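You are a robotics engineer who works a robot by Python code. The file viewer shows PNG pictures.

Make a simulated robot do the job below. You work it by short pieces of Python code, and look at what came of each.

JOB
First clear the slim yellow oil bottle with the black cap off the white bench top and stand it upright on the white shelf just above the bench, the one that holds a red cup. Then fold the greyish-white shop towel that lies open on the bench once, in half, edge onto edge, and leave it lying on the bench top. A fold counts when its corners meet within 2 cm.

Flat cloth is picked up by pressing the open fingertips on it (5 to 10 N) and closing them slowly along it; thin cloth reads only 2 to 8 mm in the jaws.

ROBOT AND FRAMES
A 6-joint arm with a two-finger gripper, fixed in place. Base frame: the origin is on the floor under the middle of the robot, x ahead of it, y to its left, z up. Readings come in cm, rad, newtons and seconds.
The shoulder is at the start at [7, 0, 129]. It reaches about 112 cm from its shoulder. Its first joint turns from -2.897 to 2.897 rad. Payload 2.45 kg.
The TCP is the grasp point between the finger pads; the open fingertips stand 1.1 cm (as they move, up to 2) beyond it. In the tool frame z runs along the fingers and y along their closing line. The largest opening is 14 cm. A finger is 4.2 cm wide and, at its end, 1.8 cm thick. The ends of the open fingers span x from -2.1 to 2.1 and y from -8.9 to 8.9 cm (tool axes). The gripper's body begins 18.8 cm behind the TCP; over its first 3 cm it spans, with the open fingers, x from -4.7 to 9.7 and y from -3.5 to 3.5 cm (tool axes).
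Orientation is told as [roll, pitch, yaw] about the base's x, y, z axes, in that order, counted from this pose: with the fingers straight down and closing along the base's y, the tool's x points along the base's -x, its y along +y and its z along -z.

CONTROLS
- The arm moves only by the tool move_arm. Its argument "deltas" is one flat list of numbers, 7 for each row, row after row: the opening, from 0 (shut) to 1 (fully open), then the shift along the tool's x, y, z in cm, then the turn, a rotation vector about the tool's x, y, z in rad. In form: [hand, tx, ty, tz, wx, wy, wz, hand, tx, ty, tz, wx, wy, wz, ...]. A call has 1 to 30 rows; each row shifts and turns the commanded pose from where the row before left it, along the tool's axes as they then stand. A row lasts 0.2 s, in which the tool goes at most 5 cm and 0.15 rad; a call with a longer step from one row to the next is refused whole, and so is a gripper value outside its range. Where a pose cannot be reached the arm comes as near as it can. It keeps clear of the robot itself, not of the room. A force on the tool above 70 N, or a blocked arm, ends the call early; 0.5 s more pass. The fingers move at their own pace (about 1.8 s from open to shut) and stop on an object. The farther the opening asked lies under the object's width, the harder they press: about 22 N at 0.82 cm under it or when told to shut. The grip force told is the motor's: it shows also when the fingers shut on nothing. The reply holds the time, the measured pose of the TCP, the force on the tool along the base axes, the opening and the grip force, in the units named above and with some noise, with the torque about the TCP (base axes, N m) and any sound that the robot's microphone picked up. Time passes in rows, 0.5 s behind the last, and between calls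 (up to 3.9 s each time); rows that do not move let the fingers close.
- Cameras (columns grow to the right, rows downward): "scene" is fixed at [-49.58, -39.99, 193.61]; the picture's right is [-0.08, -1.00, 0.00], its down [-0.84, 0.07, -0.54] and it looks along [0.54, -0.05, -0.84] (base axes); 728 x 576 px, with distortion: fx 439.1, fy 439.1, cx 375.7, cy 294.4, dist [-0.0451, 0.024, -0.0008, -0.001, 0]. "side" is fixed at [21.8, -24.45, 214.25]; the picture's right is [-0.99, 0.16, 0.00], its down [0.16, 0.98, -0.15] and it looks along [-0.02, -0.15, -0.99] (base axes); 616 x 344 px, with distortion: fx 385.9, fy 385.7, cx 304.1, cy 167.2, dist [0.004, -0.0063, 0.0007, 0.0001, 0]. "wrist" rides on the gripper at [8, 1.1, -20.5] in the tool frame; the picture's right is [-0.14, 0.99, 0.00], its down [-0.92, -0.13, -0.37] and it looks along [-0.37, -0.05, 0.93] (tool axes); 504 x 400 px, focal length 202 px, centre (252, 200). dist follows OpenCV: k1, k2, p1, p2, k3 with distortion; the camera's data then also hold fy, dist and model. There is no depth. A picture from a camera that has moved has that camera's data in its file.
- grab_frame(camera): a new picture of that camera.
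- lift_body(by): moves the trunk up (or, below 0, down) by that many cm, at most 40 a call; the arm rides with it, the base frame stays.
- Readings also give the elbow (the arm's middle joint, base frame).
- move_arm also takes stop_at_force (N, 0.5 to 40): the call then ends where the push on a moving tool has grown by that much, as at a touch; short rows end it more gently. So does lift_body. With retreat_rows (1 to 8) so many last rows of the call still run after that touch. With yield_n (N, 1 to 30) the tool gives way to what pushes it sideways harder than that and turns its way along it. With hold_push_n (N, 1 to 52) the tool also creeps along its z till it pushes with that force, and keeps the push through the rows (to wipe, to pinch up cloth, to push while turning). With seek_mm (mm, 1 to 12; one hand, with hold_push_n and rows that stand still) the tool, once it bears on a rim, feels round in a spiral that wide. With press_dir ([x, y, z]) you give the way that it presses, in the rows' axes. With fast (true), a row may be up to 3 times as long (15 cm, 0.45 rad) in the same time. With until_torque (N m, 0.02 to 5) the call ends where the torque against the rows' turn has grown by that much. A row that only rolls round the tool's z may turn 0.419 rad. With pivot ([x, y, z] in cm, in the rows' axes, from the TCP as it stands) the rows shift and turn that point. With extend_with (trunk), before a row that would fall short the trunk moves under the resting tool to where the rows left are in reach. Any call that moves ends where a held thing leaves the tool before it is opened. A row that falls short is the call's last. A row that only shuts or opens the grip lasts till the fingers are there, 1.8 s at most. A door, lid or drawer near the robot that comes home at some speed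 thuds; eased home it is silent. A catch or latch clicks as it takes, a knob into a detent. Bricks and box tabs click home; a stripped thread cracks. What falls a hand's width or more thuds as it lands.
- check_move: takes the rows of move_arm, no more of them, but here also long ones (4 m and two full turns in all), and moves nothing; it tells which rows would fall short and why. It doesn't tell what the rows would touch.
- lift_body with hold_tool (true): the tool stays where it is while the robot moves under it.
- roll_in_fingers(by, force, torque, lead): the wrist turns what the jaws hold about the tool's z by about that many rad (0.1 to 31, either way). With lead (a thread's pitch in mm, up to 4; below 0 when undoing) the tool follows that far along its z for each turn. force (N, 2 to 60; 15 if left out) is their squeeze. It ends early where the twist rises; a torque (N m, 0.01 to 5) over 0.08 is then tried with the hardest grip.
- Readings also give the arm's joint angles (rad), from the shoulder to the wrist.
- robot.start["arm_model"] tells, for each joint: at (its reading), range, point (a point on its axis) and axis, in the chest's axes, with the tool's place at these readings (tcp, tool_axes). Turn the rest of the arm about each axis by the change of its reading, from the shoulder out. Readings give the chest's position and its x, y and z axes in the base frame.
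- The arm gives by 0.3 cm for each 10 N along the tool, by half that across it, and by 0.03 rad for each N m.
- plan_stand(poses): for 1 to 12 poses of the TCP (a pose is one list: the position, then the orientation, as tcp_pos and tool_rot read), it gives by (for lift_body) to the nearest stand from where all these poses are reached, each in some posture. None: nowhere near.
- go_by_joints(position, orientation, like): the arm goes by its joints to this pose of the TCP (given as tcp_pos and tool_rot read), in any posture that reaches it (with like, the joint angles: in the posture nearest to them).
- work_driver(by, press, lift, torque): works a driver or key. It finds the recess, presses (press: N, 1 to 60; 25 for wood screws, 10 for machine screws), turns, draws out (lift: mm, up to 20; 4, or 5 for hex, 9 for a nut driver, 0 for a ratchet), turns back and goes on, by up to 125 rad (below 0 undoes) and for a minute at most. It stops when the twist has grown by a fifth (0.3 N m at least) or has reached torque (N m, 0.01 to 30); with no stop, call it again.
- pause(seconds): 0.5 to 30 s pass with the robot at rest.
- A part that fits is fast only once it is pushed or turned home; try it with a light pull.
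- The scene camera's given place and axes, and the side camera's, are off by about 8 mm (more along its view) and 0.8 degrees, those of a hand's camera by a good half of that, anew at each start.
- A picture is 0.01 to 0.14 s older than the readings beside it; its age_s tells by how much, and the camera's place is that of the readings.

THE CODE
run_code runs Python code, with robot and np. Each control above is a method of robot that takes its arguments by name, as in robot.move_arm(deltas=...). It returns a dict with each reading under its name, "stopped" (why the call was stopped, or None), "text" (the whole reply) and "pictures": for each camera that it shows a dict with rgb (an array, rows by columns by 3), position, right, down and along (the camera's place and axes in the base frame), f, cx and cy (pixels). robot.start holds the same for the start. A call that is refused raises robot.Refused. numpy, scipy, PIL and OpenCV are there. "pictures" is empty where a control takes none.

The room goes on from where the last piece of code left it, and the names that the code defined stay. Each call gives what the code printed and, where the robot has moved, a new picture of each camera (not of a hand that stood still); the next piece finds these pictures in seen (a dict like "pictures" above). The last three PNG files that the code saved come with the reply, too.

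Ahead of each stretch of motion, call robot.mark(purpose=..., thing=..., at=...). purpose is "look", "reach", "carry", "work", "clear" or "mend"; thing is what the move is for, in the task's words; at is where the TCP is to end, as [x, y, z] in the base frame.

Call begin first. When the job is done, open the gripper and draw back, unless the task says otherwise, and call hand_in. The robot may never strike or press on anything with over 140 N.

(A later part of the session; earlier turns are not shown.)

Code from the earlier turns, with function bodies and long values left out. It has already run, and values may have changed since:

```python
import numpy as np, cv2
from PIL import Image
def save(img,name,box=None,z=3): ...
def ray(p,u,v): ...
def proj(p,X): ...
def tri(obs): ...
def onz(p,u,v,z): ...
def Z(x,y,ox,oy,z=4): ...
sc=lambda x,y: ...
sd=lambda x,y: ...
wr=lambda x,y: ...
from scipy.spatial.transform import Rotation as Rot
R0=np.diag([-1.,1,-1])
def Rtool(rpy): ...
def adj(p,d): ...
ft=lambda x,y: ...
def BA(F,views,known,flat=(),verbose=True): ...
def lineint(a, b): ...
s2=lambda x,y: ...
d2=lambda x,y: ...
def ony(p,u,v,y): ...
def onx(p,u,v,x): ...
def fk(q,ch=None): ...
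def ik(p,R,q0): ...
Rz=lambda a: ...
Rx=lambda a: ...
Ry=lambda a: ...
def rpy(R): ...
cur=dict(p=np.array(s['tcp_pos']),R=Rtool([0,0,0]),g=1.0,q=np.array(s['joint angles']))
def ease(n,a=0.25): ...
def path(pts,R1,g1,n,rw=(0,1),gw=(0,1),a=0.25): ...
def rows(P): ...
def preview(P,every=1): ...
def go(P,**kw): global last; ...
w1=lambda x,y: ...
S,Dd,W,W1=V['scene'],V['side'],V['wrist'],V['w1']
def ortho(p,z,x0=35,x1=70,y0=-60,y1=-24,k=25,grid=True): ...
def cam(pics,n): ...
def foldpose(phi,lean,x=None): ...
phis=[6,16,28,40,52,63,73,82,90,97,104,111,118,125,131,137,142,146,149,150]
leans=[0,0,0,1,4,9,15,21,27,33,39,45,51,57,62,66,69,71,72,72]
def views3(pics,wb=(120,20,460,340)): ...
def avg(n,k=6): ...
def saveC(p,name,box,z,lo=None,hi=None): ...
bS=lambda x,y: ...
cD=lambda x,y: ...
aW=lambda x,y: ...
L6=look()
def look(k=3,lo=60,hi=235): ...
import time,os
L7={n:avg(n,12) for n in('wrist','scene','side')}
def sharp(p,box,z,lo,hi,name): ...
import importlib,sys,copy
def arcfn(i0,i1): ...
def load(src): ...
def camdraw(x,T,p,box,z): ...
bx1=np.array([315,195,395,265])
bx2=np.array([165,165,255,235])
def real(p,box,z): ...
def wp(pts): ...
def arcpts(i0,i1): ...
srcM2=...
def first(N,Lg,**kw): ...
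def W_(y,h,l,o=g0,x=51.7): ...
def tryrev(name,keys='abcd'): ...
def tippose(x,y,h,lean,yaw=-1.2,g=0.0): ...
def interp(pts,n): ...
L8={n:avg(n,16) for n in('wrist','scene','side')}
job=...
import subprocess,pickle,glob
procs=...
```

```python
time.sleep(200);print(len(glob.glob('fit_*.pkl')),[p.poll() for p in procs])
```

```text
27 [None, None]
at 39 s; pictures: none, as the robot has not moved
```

```python
time.sleep(120)
fits=[dict(pickle.load(open(f,'rb')),f=f) for f in sorted(glob.glob('fit_*.pkl'))]
def score(f):
    xs,ci=f['xs'],f['ci'];c=[x[ci] for x in xs]
    e=np.linalg.norm(c[0][0,:2]-[42.2,-53.3])*.5+np.linalg.norm(c[2][0,:2]-[50.5,-43.8])+np.linalg.norm(c[2][1,:2]-[55,-44.2])
    e+=2*(abs(c[3][2,1]+32.2)+abs(c[3][3,1]+32.6))*.5
    x=xs[3];n=x[x[:,0]<52];fa=x[x[:,0]>=52]
    e+=abs(n[:,1].min()+47.9)+abs(fa[:,1].min()+47.9)
    return e
fits.sort(key=score)
for f in fits[:9]:print(round(score(f),1),f['f'],f['kw'],f['xs'][3][f['ci']][:2].round(1).tolist())
R_=[np.hstack([real(L6['side'],bx2,4),real(L7['scene'],bx1,4),real(L7['side'],bx2,4),real(L8['scene'],bx1,4),real(L8['side'],bx2,4)])]
for f in fits[:4]:
    xs,T=f['xs'],f['T'];R_.append(np.hstack([camdraw(xs[1],T,Dd,bx2,4),camdraw(xs[2],T,S,bx1,4),camdraw(xs[2],T,Dd,bx2,4),camdraw(xs[3],T,S,bx1,4),camdraw(xs[3],T,Dd,bx2,4)]))
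Image.fromarray(np.vstack(R_)).resize((1290,1050)).save('a.png')
```

```text
11.1 fit_2_13.pkl {'N': 17, 'Lg': 1.08, 'mu': 0.73, 'muc': 0.8, 'solref': '0.0054 1', 'flip': True, 'dt': 0.001} [[47.8, -45.7, 0.1], [59.7, -46.4, 0.1]]
12.3 fit_2_16.pkl {'N': 13, 'Lg': 1.24, 'mu': 0.96, 'muc': 0.3, 'solref': '0.0069 1', 'flip': True, 'dt': 0.001} [[45.8, -47.8, 0.1], [61.4, -45.8, 0.1]]
12.9 fit_2_17.pkl {'N': 13, 'Lg': 1.01, 'mu': 0.91, 'muc': 0.3, 'solref': '0.0036 1', 'flip': True, 'dt': 0.001} [[46.6, -44.6, 0.1], [62.1, -45.4, 0.1]]
12.9 fit_2_1.pkl {'N': 17, 'Lg': 1.15, 'mu': 0.53, 'muc': 0.8, 'solref': '0.0044 1', 'flip': True, 'dt': 0.001} [[45.8, -49.8, 0.1], [62.3, -47.9, 0.1]]
13.0 fit_2_12.pkl {'N': 17, 'Lg': 1.14, 'mu': 0.8, 'muc': 0.3, 'solref': '0.0036 1', 'flip': True, 'dt': 0.001} [[46.9, -48.5, 0.1], [61.0, -47.0, 0.1]]
13.4 fit_1_4.pkl {'N': 13, 'Lg': 1.22, 'mu': 0.74, 'muc': 0.8, 'solref': '0.0079 1', 'flip': False, 'dt': 0.001} [[43.7, -46.3, 0.1], [55.1, -47.8, 0.1]]
13.9 fit_1_2.pkl {'N': 17, 'Lg': 1.43, 'mu': 0.66, 'muc': 0.8, 'solref': '0.0069 1', 'flip': True, 'dt': 0.001} [[49.7, -47.5, 0.1], [60.8, -50.0, 0.1]]
14.0 fit_1_16.pkl {'N': 13, 'Lg': 1.2, 'mu': 0.88, 'muc': 0.5, 'solref': '0.0041 1', 'flip': False, 'dt': 0.001} [[42.7, -44.7, 0.1], [59.3, -46.8, 0.1]]
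14.1 fit_2_5.pkl {'N': 17, 'Lg': 1.38, 'mu': 0.85, 'muc': 0.8, 'solref': '0.0035 1', 'flip': True, 'dt': 0.001} [[46.2, -46.5, 0.1], [61.7, -45.7, 0.1]]
at 39 s; pictures: a.png
```

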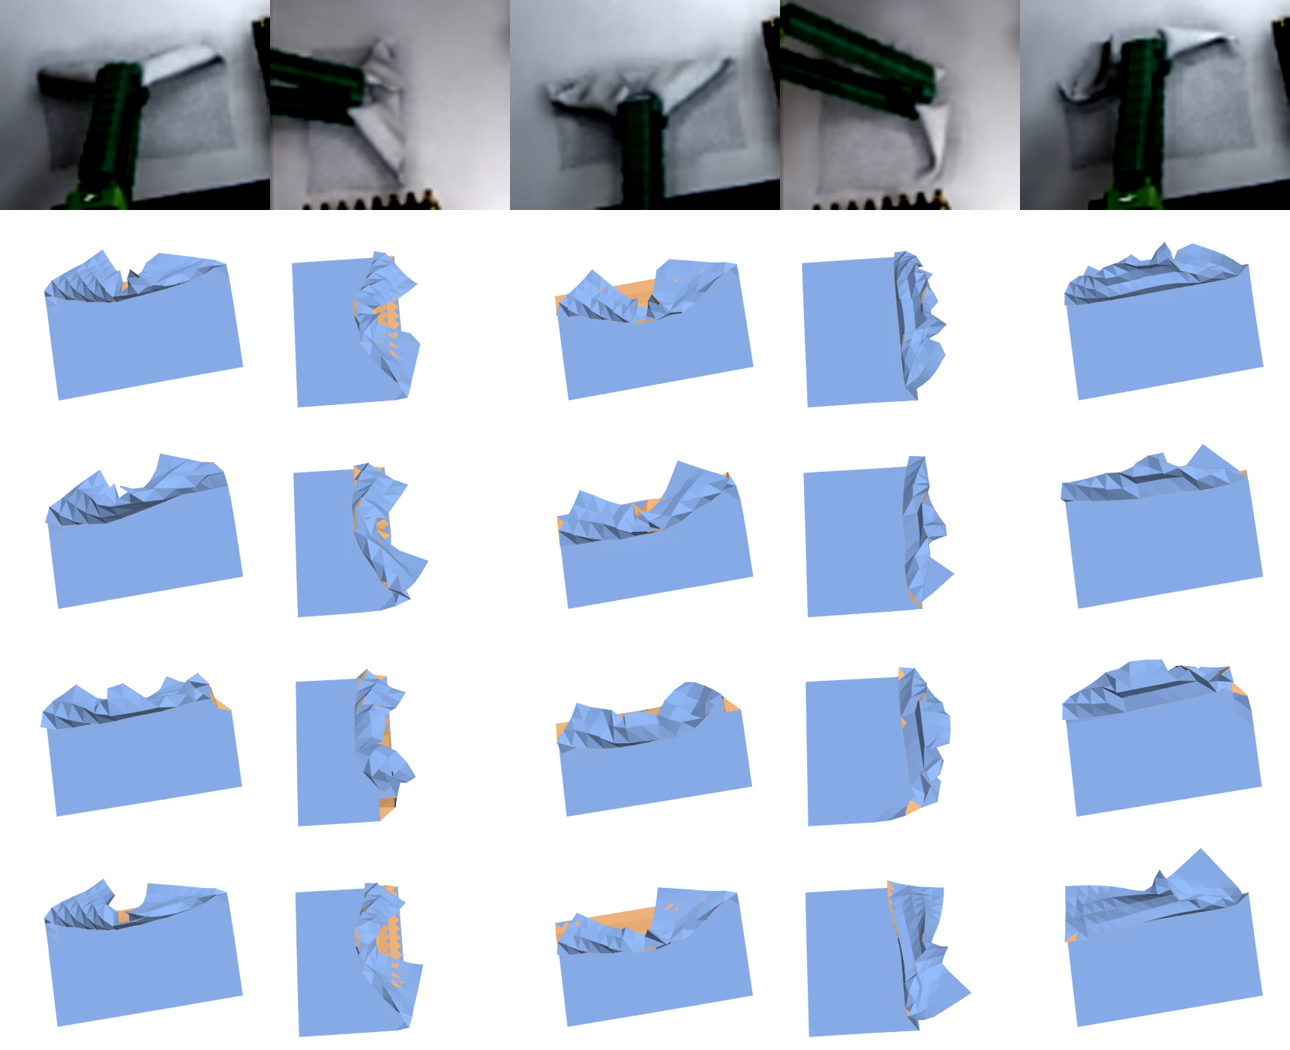

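```python
for p in procs:p.kill()
P=[tippose(*v) for v in interp([[51.8,-45,3.6,58],[51.8,-45.2,6,64],[51.8,-45.6,8.3,70]],6)]
robot.mark(purpose='mend',thing='shop towel',at=[51.8,-40,79.4])
r=go(P)
def look2(k=12,sb=(325,190,400,265),db=(165,155,255,230),wb=(190,50,400,290)):
    L={n:avg(n,k) for n in('wrist','scene','side')}
    def im(p,box,z,lo,hi):
        g=p['rgb'].astype('f4');g=g+.8*(g-cv2.GaussianBlur(g,(0,0),1.2))
        return np.clip((cv2.resize(g[box[1]:box[3],box[0]:box[2]],None,fx=z,fy=z,interpolation=cv2.INTER_CUBIC)-lo)/(hi-lo)*255,0,255).astype('u1')
    Image.fromarray(np.hstack([im(L['scene'],sb,10,80,225),im(L['side'],db,10,70,230)])).save('b.png')
    Image.fromarray(im(L['wrist'],wb,3,50,245)).save('a.png')
    return L
bS=lambda x,y:Z(x,y,325,190,10);cD=lambda x,y:Z(x-750,y,165,155,10)
L9=look2()
```

```text
clock: 40.7
tcp_pos: [51.87, -43.95, 84.91]
tool_rot: [-1.221, 0.0, -0.022]
wrist_force: [0.3, -0.2, 0.4]
moment: [0.0, -0.04, 0.0]
opening: 0.24
gripper_force: 3.2
joint angles: [0.295, 1.354, 0.0, 1.731, -1.824, 1.208, 1.515]
elbow: [46.54, -12.29, 134.21]
joints allow a turn about the tool's z of: [1.396, -4.538]
trunk travel left (down, up): [-10.0, 13.0]
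chest position: [3.97, 0.09, 129.03]
chest axes: [[1.0, 0.0, 0.0001], [0.0, 1.0, 0.0], [-0.0001, 0.0, 1.0]]
cmd [ 51.84 -43.72  85.13] [-1.222  0.    -0.021]
at 42 s; pictures: scene, wrist, side, b.png, a.png
```

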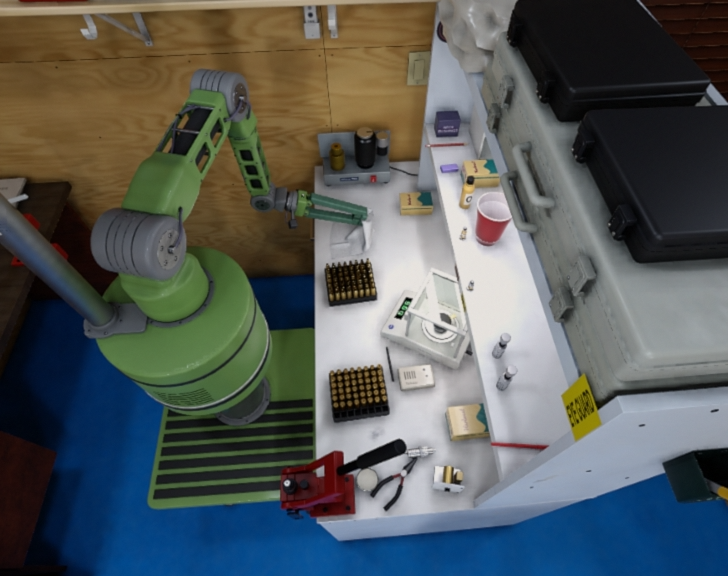

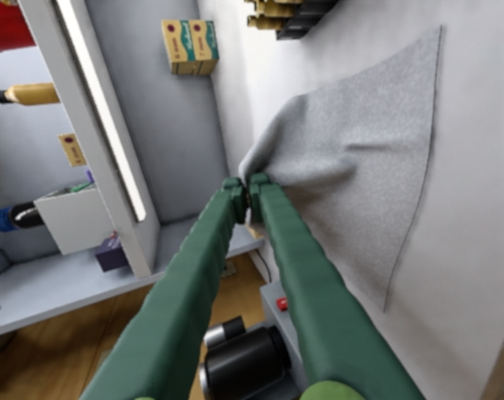

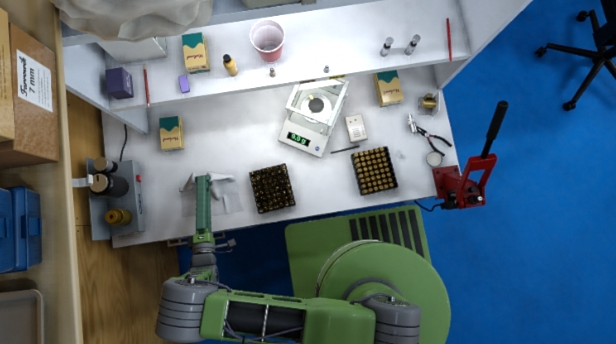

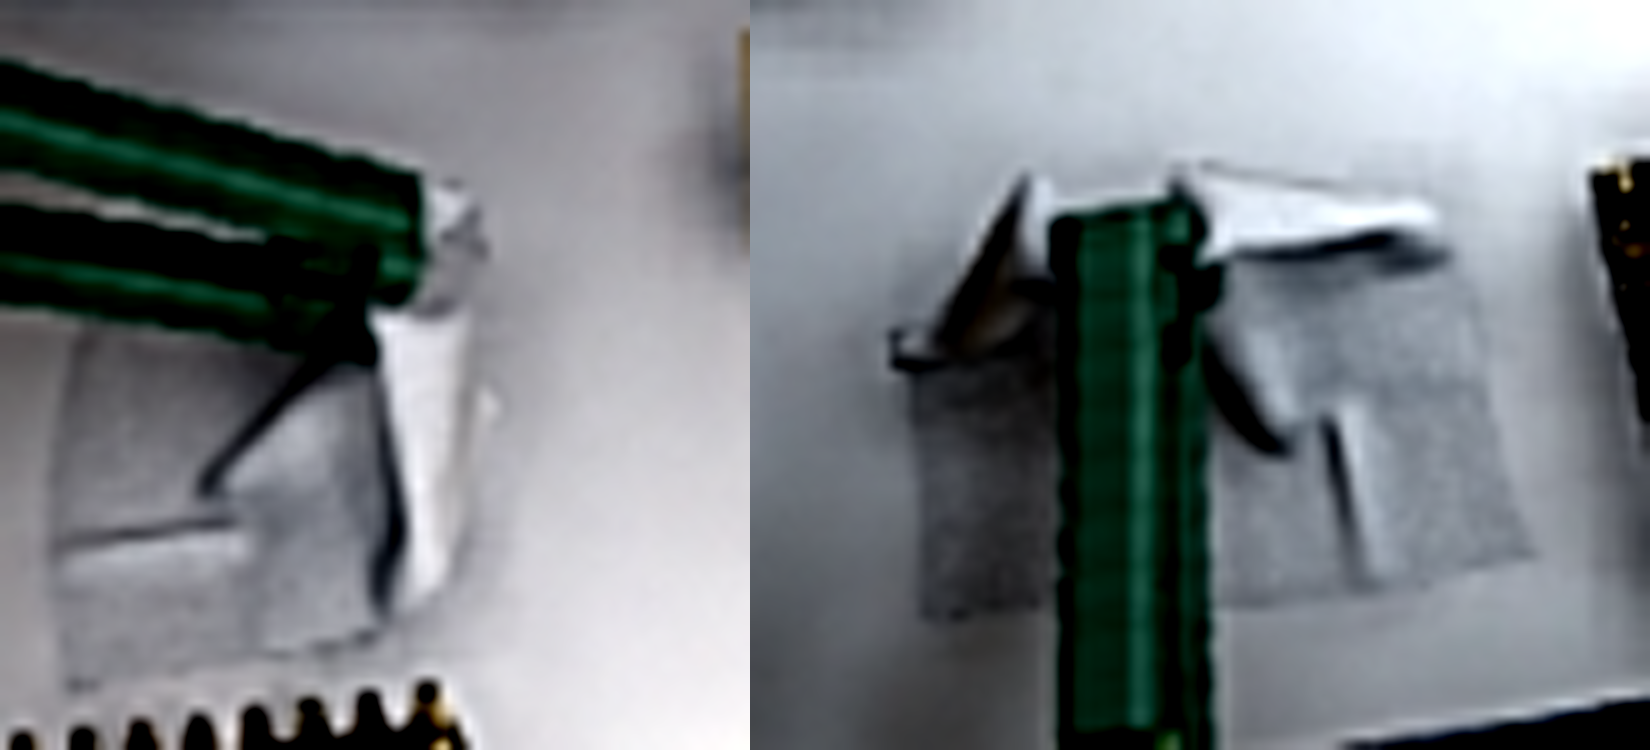

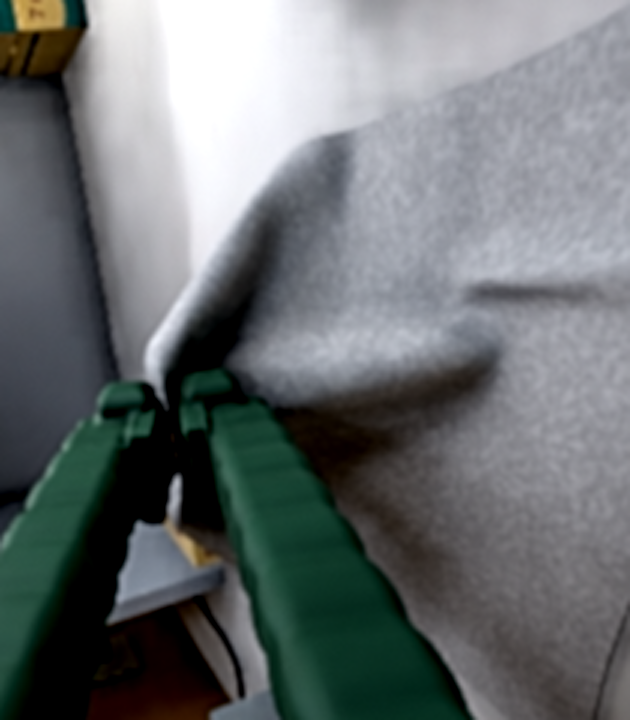

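```python
L9={n:avg(n,20) for n in('wrist','scene','side')}
sharp(L9['scene'],(350,200,390,260),16,140,225,'b.png');sharp(L9['side'],(175,160,245,200),16,130,235,'c.png')
for z in(76.3,77,78,79):print(z,onz(S,*bS(497,405),z).round(1),(proj(Dd,onz(S,*bS(497,405),z))[0]-[175,160])*16+8,onz(S,*bS(487,250),z).round(1))
print('front',onz(Dd,*cD(1535,555),76.2),onz(Dd,*cD(925,620),76.2),onz(Dd,*cD(1370,590),76.2))
print(tri([(S,*bS(467,315)),(Dd,*cD(1180,170))]),tri([(S,*bS(460,185)),(Dd,*cD(1035,172))]))
```

```text
76.3 [ 52.9 -49.1  76.3] [496.10030919 211.00023258] [ 60.2 -49.3  76.3]
77 [ 52.2 -49.   77. ] [515.70521694 204.48932455] [ 59.6 -49.3  77. ]
78 [ 51.4 -48.9  78. ] [544.04960558 195.07613152] [ 58.6 -49.2  78. ]
79 [ 50.5 -48.9  79. ] [572.79855761 185.52876132] [ 57.7 -49.1  79. ]
front [ 41.49756708 -33.54767116  76.2       ] [ 63.07491941 -34.91106451  76.2       ] [ 47.43358106 -33.30881869  76.2       ]
(array([ 50.41697654, -47.90462891,  83.77045549]), [array([ 0.2, -0.1]), array([0.1, 0.2])]) (array([ 54.81517309, -48.18502789,  85.44531199]), [array([ 0.7, -0.2]), array([0.3, 0.7])])
at 42 s; pictures: b.png, c.png
```

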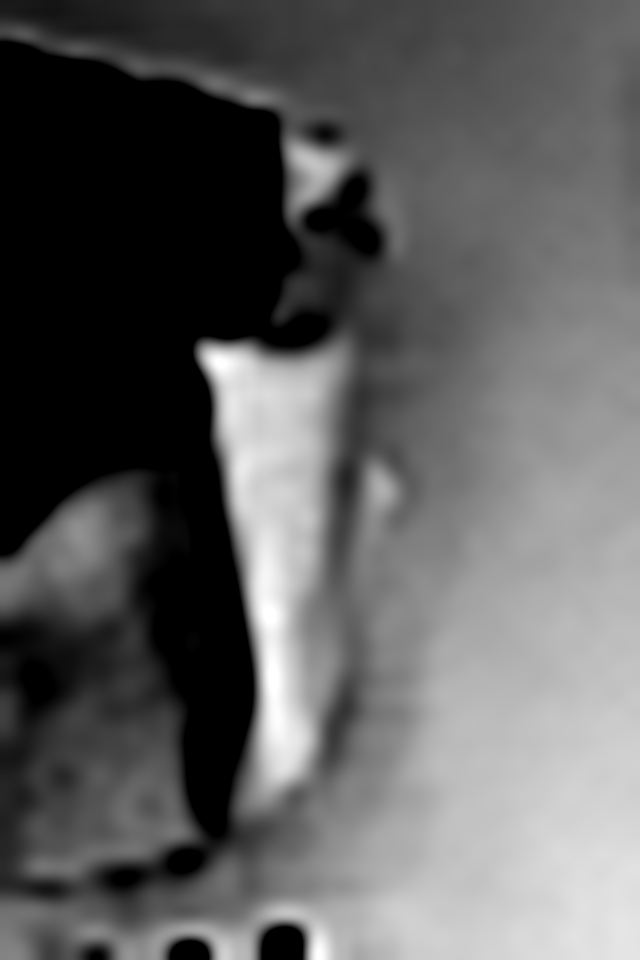

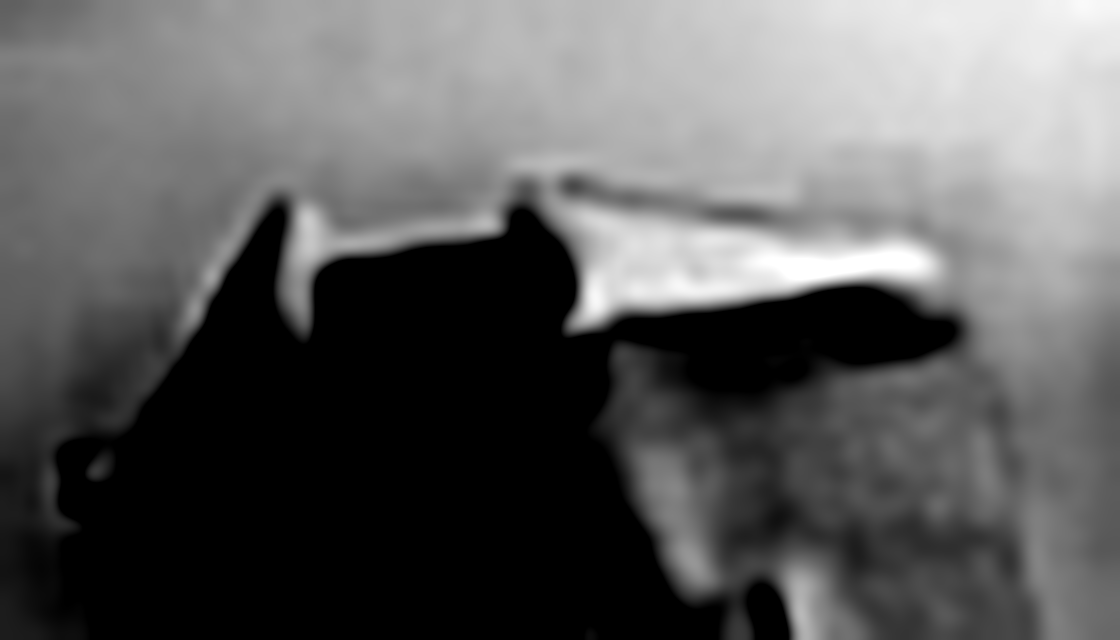

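```python
P=[tippose(*v) for v in interp([[51.8,-45.6,8.3,70],[51.8,-44.2,6.7,61],[51.8,-42.9,4.8,46],[51.8,-42.2,2.9,27],[51.8,-42.0,1.5,8]],12)]
preview(P,4)
robot.mark(purpose='mend',thing='shop towel',at=P[-1][0].round(1).tolist())
r=go(P)
L10=look2()
```

```text
max step 0.62 0.113
0 [ 51.8 -43.3  84.7] q [ 0.29  1.33  1.75 -1.82  1.17  1.51] el [ 47. -12. 135.] wr [ 52. -14.  97.] cam [ 44. -24.  92.] 0.0
4 [ 51.8 -41.7  82.8] q [ 0.35  1.2   1.83 -1.82  0.87  1.43] el [ 45. -14. 140.] wr [ 52. -17. 103.] cam [ 44. -25.  95.] 0.0
8 [ 51.8 -41.3  80.8] q [ 0.54  1.07  1.8  -1.52  0.41  0.95] el [ 40. -20. 145.] wr [ 52. -27. 109.] cam [ 44. -31.  99.] 0.0
11 [ 51.8 -41.7  79.6] q [ 0.69  1.09  1.62 -0.32  0.36 -0.38] el [ 37. -25. 145.] wr [ 52. -37. 111.] cam [ 44. -38. 100.] 0.0
clock: 45.1
tcp_pos: [51.62, -41.88, 79.32]
tool_rot: [-0.144, 0.001, -0.022]
wrist_force: [-0.3, -0.3, 0.4]
moment: [0.0, 0.0, -0.01]
opening: 0.24
gripper_force: 3.3
joint angles: [0.693, 1.098, 0.0, 1.62, -0.332, 0.354, -0.365]
elbow: [37.03, -24.73, 144.32]
joints allow a turn about the tool's z of: [3.316, -2.618]
trunk travel left (down, up): [-10.0, 13.0]
chest position: [3.96, 0.1, 129.03]
chest axes: [[1.0, 0.0, 0.0002], [0.0, 1.0, -0.0001], [-0.0002, 0.0001, 1.0]]
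cmd [ 51.81 -41.72  79.63] [-0.14   0.    -0.021]
at 45 s; pictures: scene, wrist, side, b.png, a.png
```

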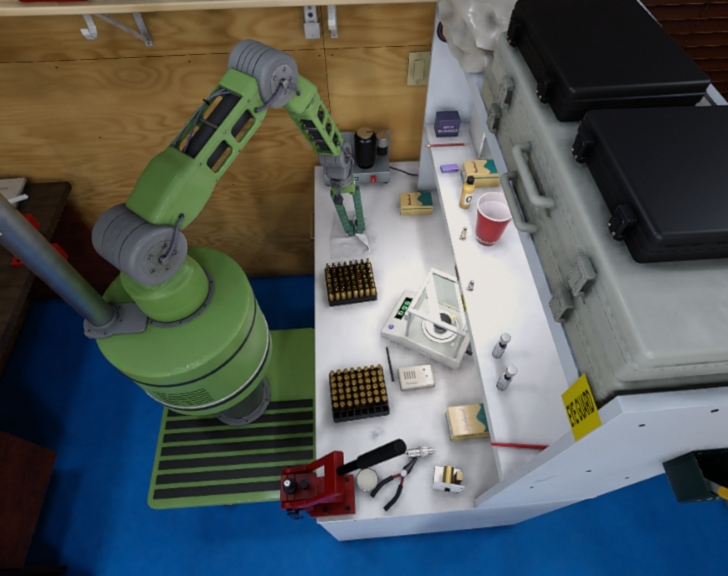

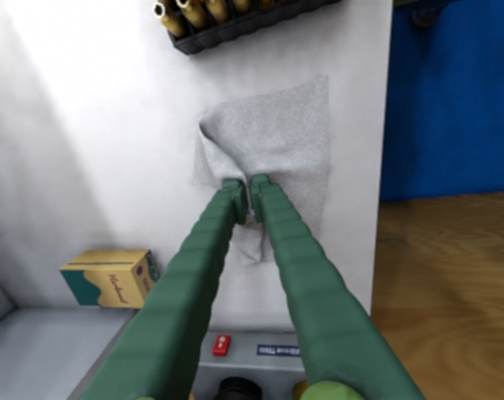

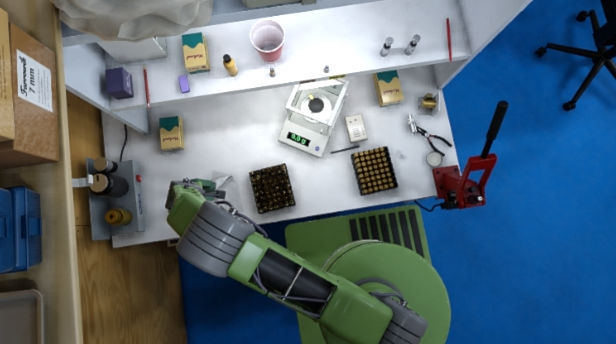

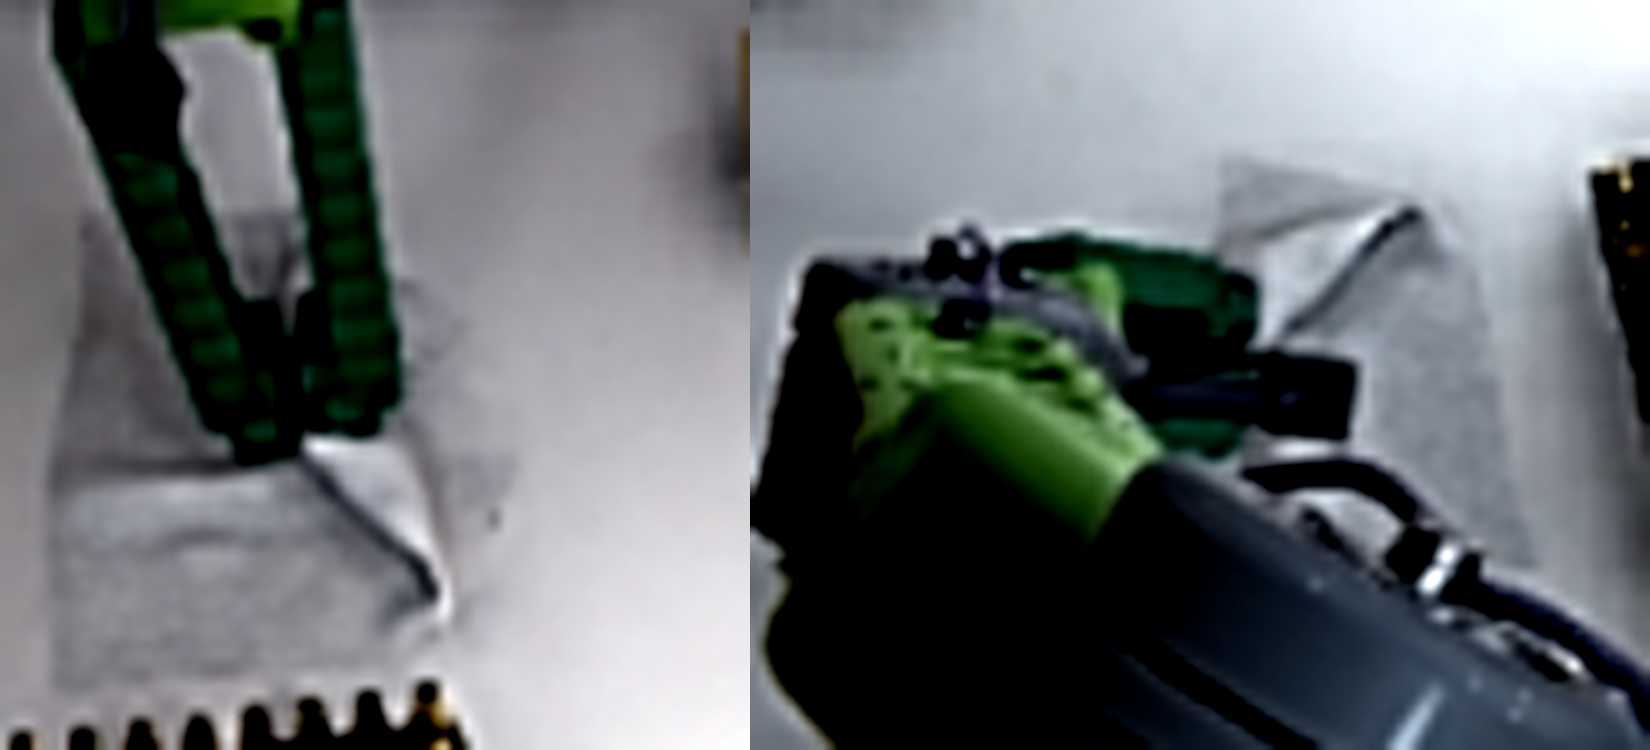

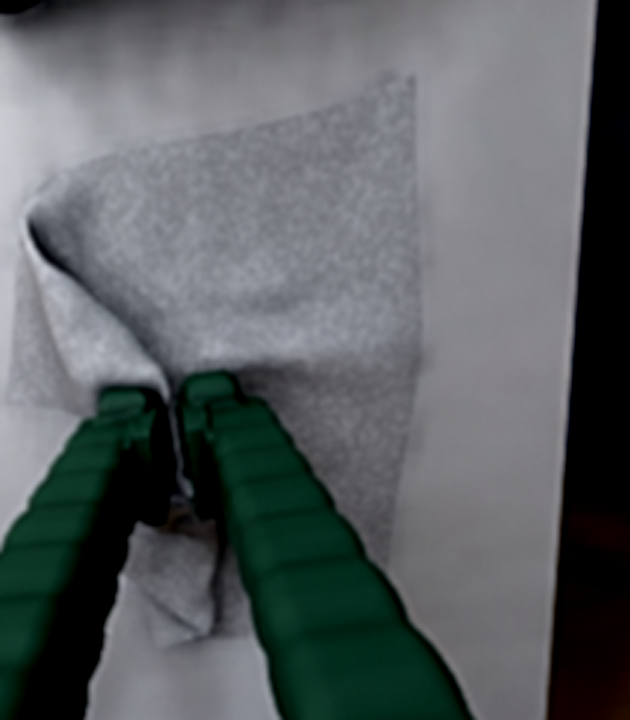

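```python
def orth(L,names=('scene','side','wrist'),k=18,z=76.25,box=(37,68,-57,-27),lo=100,hi=215):
    out=[]
    for n in names:
        p=cam(L,n);g=p['rgb'].astype('f4');g=g+.7*(g-cv2.GaussianBlur(g,(0,0),1.2))
        l,h=(lo,hi) if np.isscalar(lo) else (lo[len(out)],hi[len(out)])
        p['rgb']=((g-l)/(h-l)*150+90).astype('f4')
        out.append(ortho(p,z,*box,k=k))
    return np.hstack(out)
Image.fromarray(orth(L10,lo=(130,120,110),hi=(215,220,205))).save('a.png')
```

```text
at 45 s; pictures: a.png
```

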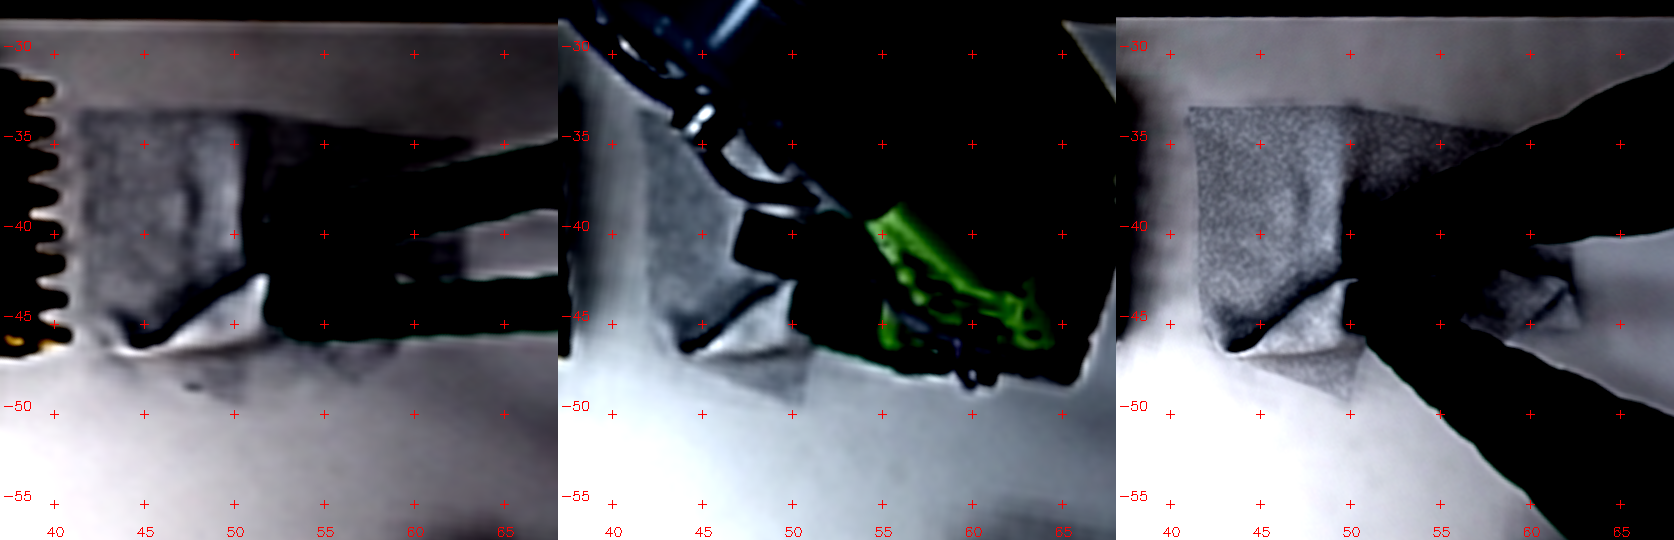

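```python
def hp(x,y,h,yaw,op,lean=0,az=90):
    # fingertip centre (x,y,h over bench), yaw, opening cm, hand's back leaning toward azimuth az
    a=np.radians(az);R=Rot.from_rotvec(np.radians(lean)*np.array([-np.sin(a),np.cos(a),0])).as_matrix()@Rz(yaw)@R0
    return np.array([x,y,76.15+h])-2.0*R[:,2],R,op/14
P=[hp(51.8,-42,1.6,-1.2,2.0,8),hp(51.8,-42,2.4,-1.2,2.6,7),hp(51.8,-42,4,-2,3,6),hp(51.8,-42.3,5.4,-5,3.5,5)]
robot.mark(purpose='mend',thing='shop towel',at=[52.9,-48.7,82])
P+=[hp(*v) for v in interp([[51.8,-42.3,5.4,-5,3.5,5],[52.1,-44.3,6,-34,4.5,2],[52.5,-46.8,5.6,-64,5.3,0],[52.9,-48.7,4.2,-90,5.6,0]],12)]
preview(P,4)
r=go(P)
L11={n:avg(n,10) for n in('wrist','scene','side')}
Image.fromarray(orth(L11,lo=(130,120,110),hi=(215,220,215))).save('a.png')
```

```text
max step 1.6 0.134
0 [ 51.8 -41.7  79.7] q [ 0.69  1.09  1.62 -0.31  0.35 -0.38] el [ 37. -25. 145.] wr [ 52. -37. 111.] cam [ 44. -38. 100.] 0.14
4 [ 51.9 -42.6  83.8] q [ 0.73  1.03  1.59 -0.12  0.48 -0.42] el [ 35. -25. 147.] wr [ 52. -40. 116.] cam [ 44. -38. 104.] 0.27
8 [ 52.2 -44.9  84.1] q [ 0.77  1.07  1.48 -0.03  0.58 -0.02] el [ 34. -27. 146.] wr [ 52. -44. 116.] cam [ 47. -38. 104.] 0.34
12 [ 52.6 -47.3  83.5] q [0.8  1.12 1.36 0.   0.66 0.43] el [ 34. -28. 144.] wr [ 53. -47. 116.] cam [ 51. -39. 104.] 0.39
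15 [ 52.9 -48.7  82.4] q [0.82 1.17 1.3  0.   0.68 0.76] el [ 34. -29. 142.] wr [ 53. -49. 114.] cam [ 54. -41. 103.] 0.4
clock: 49.4
tcp_pos: [52.87, -48.79, 82.2]
tool_rot: [0.004, 0.004, -1.572]
wrist_force: [-0.6, -0.3, 0.1]
moment: [0.02, -0.02, 0.02]
opening: 5.6
gripper_force: 0.0
joint angles: [0.819, 1.168, 0.0, 1.299, 0.009, 0.677, 0.747]
elbow: [34.18, -29.21, 141.74]
joints allow a turn about the tool's z of: [2.269, -3.665]
trunk travel left (down, up): [-10.0, 13.0]
chest position: [3.97, 0.09, 129.03]
chest axes: [[1.0, 0.0, 0.0], [0.0, 1.0, 0.0], [0.0, 0.0, 1.0]]
cmd [ 52.9  -48.7   82.35] [ 0.     0.    -1.571]
at 49 s; pictures: scene, wrist, side, a.png
```

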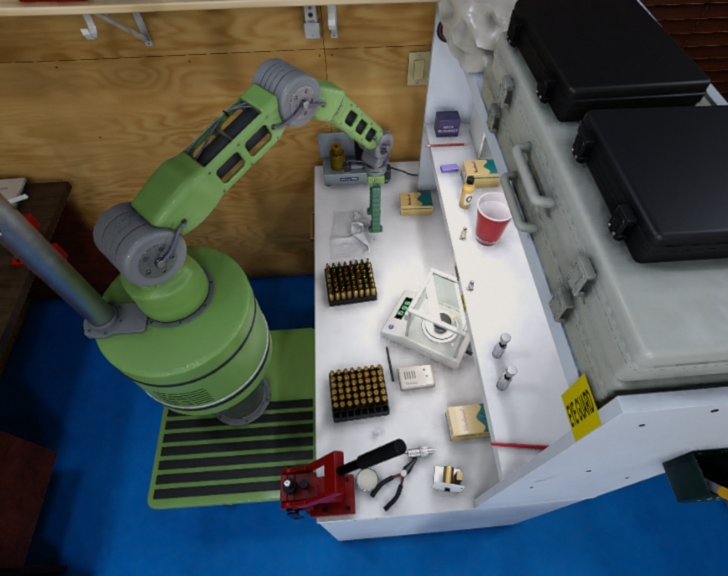

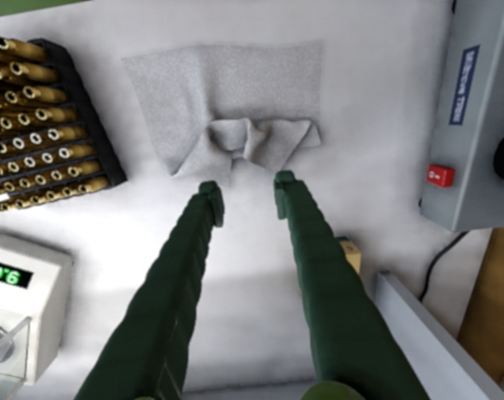

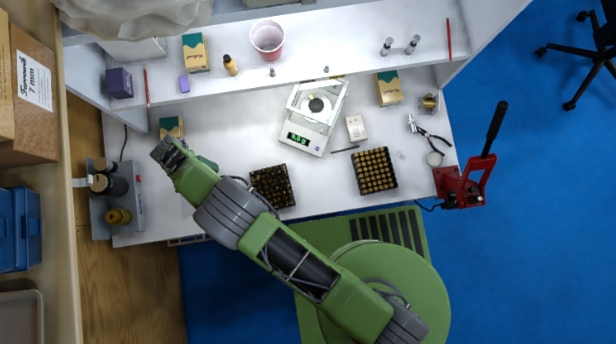

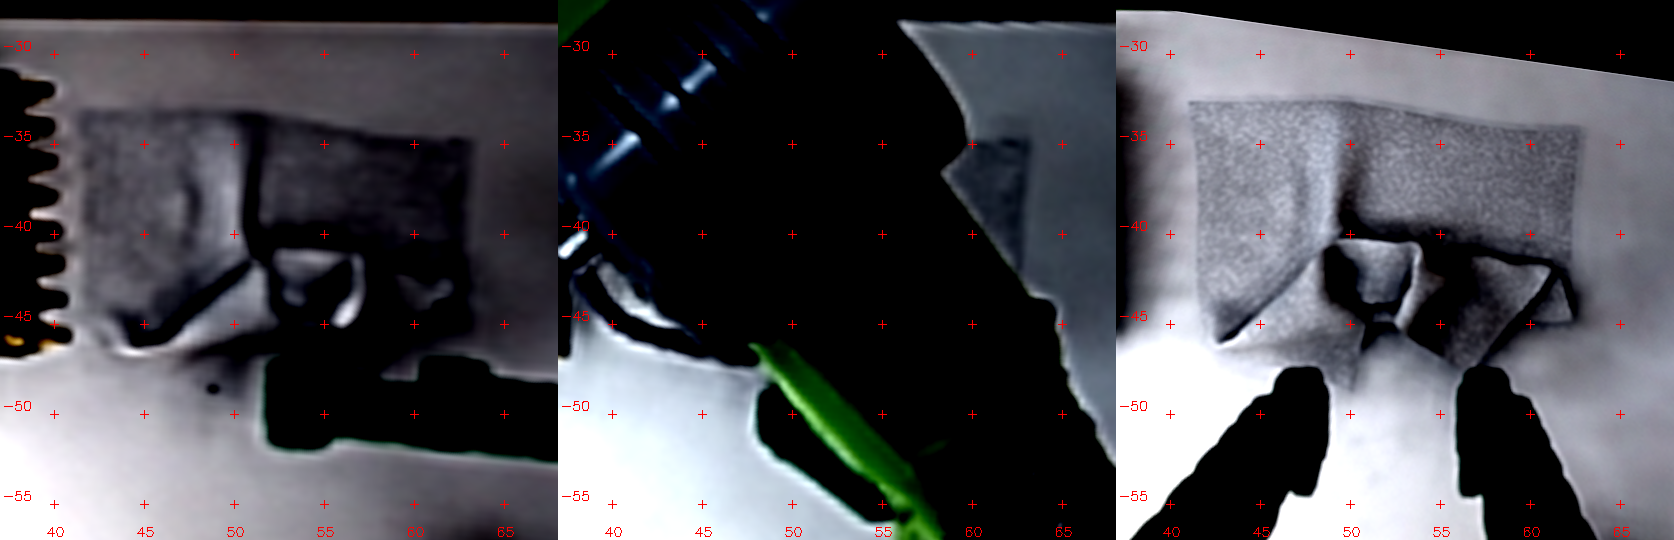

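```python
Image.fromarray(orth(L11,names=('wrist',),k=48,box=(40,65,-52,-38),lo=90,hi=215)).save('a.png')
print(cam(L11,'wrist')['position'])
```

```text
[ 54.19693468 -40.75941559 102.32829601]
at 49 s; pictures: a.png
```

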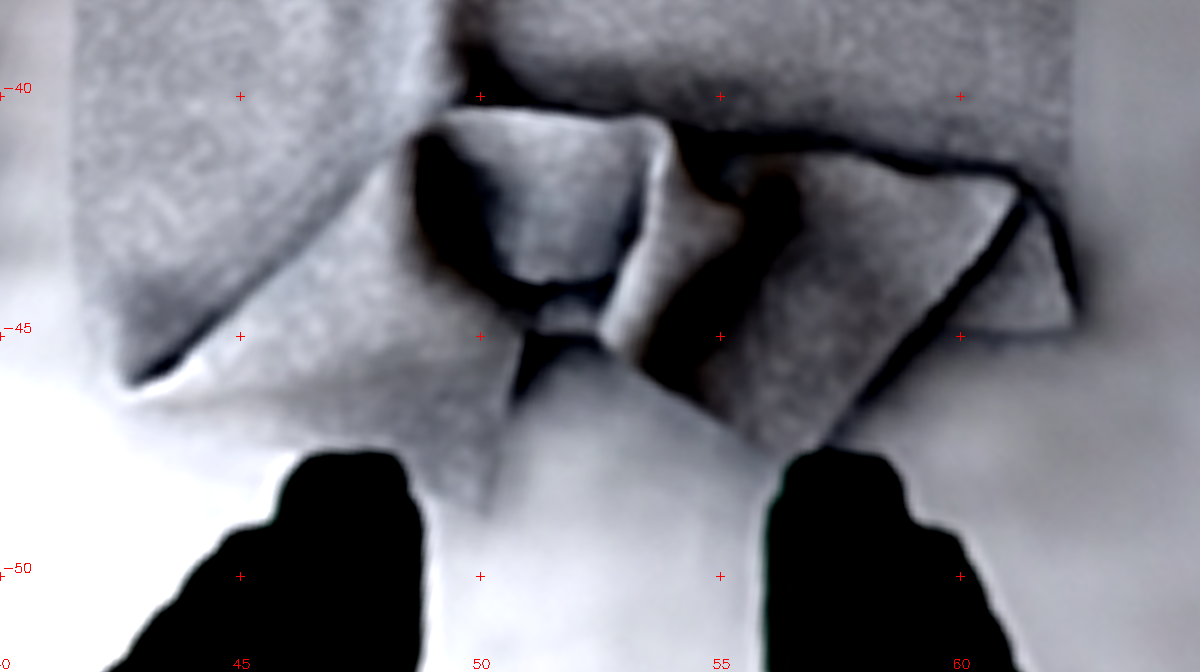

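```python
robot.mark(purpose='mend',thing='shop towel',at=[51.1,-53.3,77.3])
r=go([hp(52.9,-48.4,3.0,-90,5.4),hp(52.9,-48.05,1.6,-90,5.4),hp(52.9,-47.95,0.75,-90,5.4)])
p0,Rv,_=hp(52.9,-47.95,0.75,-90,5.4)
ext=lambda op:2.0-max(0,op/2-1.2)**2/38
n=14;P=[(p0,Rv,5.4/14)]*5
for i in range(1,n+1):
    u=i/n;op=5.4+8.4*u
    P.append((p0+[-1.8*u,-5.4*u,0.8*(ext(op)-ext(5.4))],Rv,op/14))
P+=[P[-1]]
r=go(P,hold_push_n=6)
L12={n:avg(n,10) for n in('wrist','scene','side')}
Image.fromarray(orth(L12,names=('scene','wrist'),k=24,box=(36,68,-60,-28),lo=(130,100),hi=(215,215))).save('a.png')
```

```text
clock: 50.6
tcp_pos: [52.85, -48.1, 78.86]
tool_rot: [-0.002, 0.002, -1.573]
wrist_force: [0.5, -0.6, 0.0]
moment: [-0.02, 0.0, -0.04]
opening: 5.4
gripper_force: 0.1
joint angles: [0.808, 1.227, 0.0, 1.278, 0.0, 0.641, 0.764]
elbow: [34.83, -29.06, 139.32]
joints allow a turn about the tool's z of: [2.269, -3.665]
trunk travel left (down, up): [-10.0, 13.0]
chest position: [3.98, 0.1, 129.03]
chest axes: [[1.0, 0.0, 0.0], [0.0, 1.0, -0.0001], [0.0, 0.0001, 1.0]]
cmd [ 52.9  -47.95  78.9 ] [ 0.     0.    -1.571]
clock: 54.8
tcp_pos: [51.21, -53.51, 77.29]
tool_rot: [-0.002, 0.002, -1.573]
wrist_force: [0.1, 0.4, 6.1]
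moment: [0.06, 0.01, 0.01]
opening: 13.88
gripper_force: 0.9
joint angles: [0.881, 1.316, 0.0, 1.114, 0.002, 0.716, 0.689]
elbow: [33.0, -31.77, 135.48]
joints allow a turn about the tool's z of: [2.269, -3.665]
trunk travel left (down, up): [-10.0, 13.0]
chest position: [3.96, 0.14, 129.03]
chest axes: [[1.0, 0.0, 0.0001], [0.0, 1.0, -0.0004], [-0.0001, 0.0004, 1.0]]
cmd [ 51.21 -53.51  77.29] [ 0.     0.    -1.571]
at 55 s; pictures: scene, wrist, side, a.png
```

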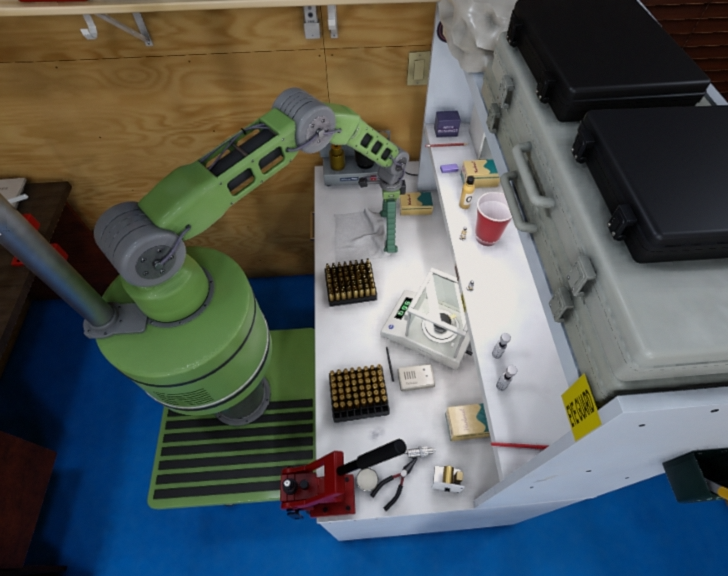

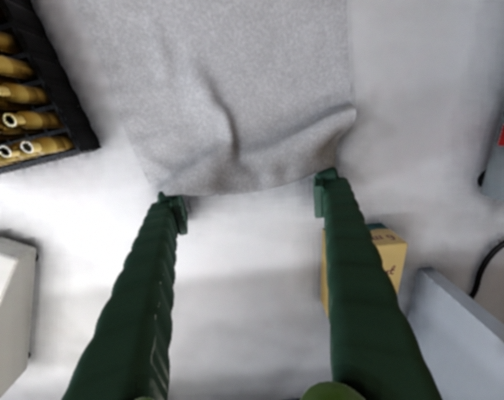

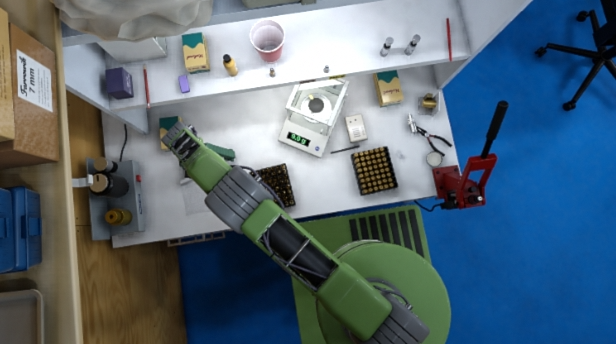

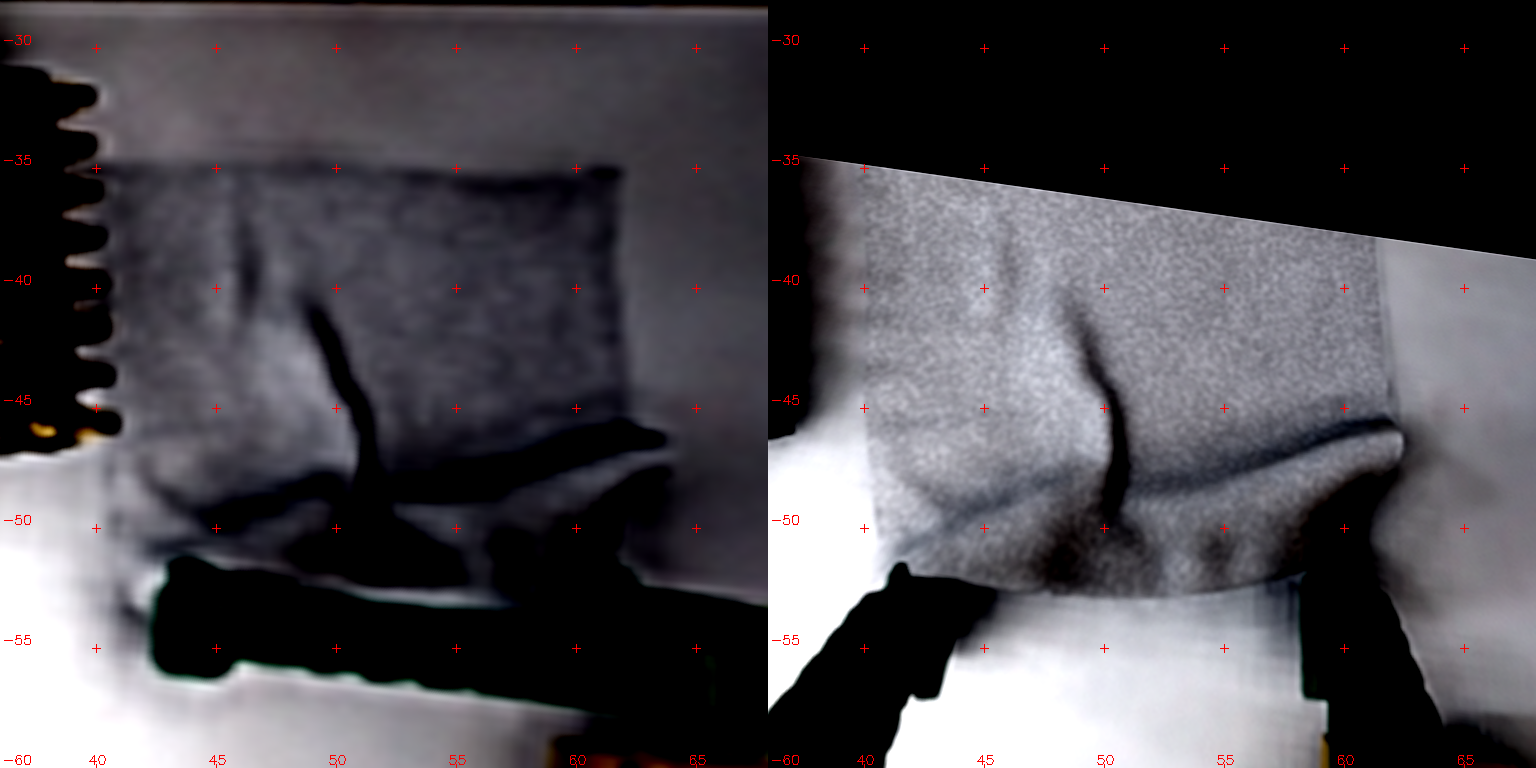

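```python
cur['p']=np.array([51.15,-53.4,77.15])
robot.mark(purpose='reach',thing='shop towel, far rear corner',at=[58.8,-52.5,78.2])
P=[hp(51.15,-53.4,h,-90,13.8) for h in(0.0,1.8)]+[hp(*v) for v in interp([[51.15,-53.4,1.8,-90,13.8],[51.6,-53.3,5.2,-86,12],[54.5,-52.8,7,-68,7.5],[57.2,-52.3,6.5,-52,4],[58.3,-52,5.5,-45,3.4]],11)]
preview(P,4)
r=go(P)
L13={n:avg(n,10) for n in('wrist','scene','side')}
Image.fromarray(orth(L13,names=('scene','wrist'),k=24,box=(36,68,-60,-28),lo=(130,100),hi=(215,215))).save('a.png')
```

```text
max step 1.8 0.136
0 [ 51.2 -53.4  78.2] q [0.88 1.3  1.13 0.   0.72 0.69] el [ 33. -32. 136.] wr [ 51. -53. 110.] cam [ 52. -45.  99.] 0.99
4 [ 51.7 -53.3  83.6] q [0.87 1.2  1.18 0.   0.76 0.61] el [ 33. -31. 141.] wr [ 52. -53. 116.] cam [ 52. -45. 104.] 0.84
8 [ 56.1 -52.5  85. ] q [0.82 1.23 1.07 0.   0.85 0.2 ] el [ 35. -30. 139.] wr [ 56. -53. 117.] cam [ 53. -45. 105.] 0.37
12 [ 58.3 -52.   83.6] q [ 0.79  1.28  0.98  0.    0.88 -0.01] el [ 36. -29. 137.] wr [ 58. -52. 116.] cam [ 53. -46. 104.] 0.24
clock: 57.9
tcp_pos: [58.26, -52.09, 83.5]
tool_rot: [0.0, 0.004, -0.789]
wrist_force: [1.1, 0.2, -0.4]
moment: [0.02, 0.0, -0.01]
opening: 3.48
gripper_force: 0.1
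joint angles: [0.792, 1.285, 0.0, 0.977, -0.003, 0.883, 0.0]
elbow: [35.62, -29.14, 137.07]
joints allow a turn about the tool's z of: [2.967, -2.967]
trunk travel left (down, up): [-10.0, 13.0]
chest position: [3.97, 0.08, 129.03]
chest axes: [[1.0, 0.0, 0.0001], [0.0, 1.0, 0.0001], [-0.0001, -0.0001, 1.0]]
cmd [ 58.3  -52.    83.65] [ 0.     0.    -0.785]
at 58 s; pictures: scene, wrist, side, a.png
```

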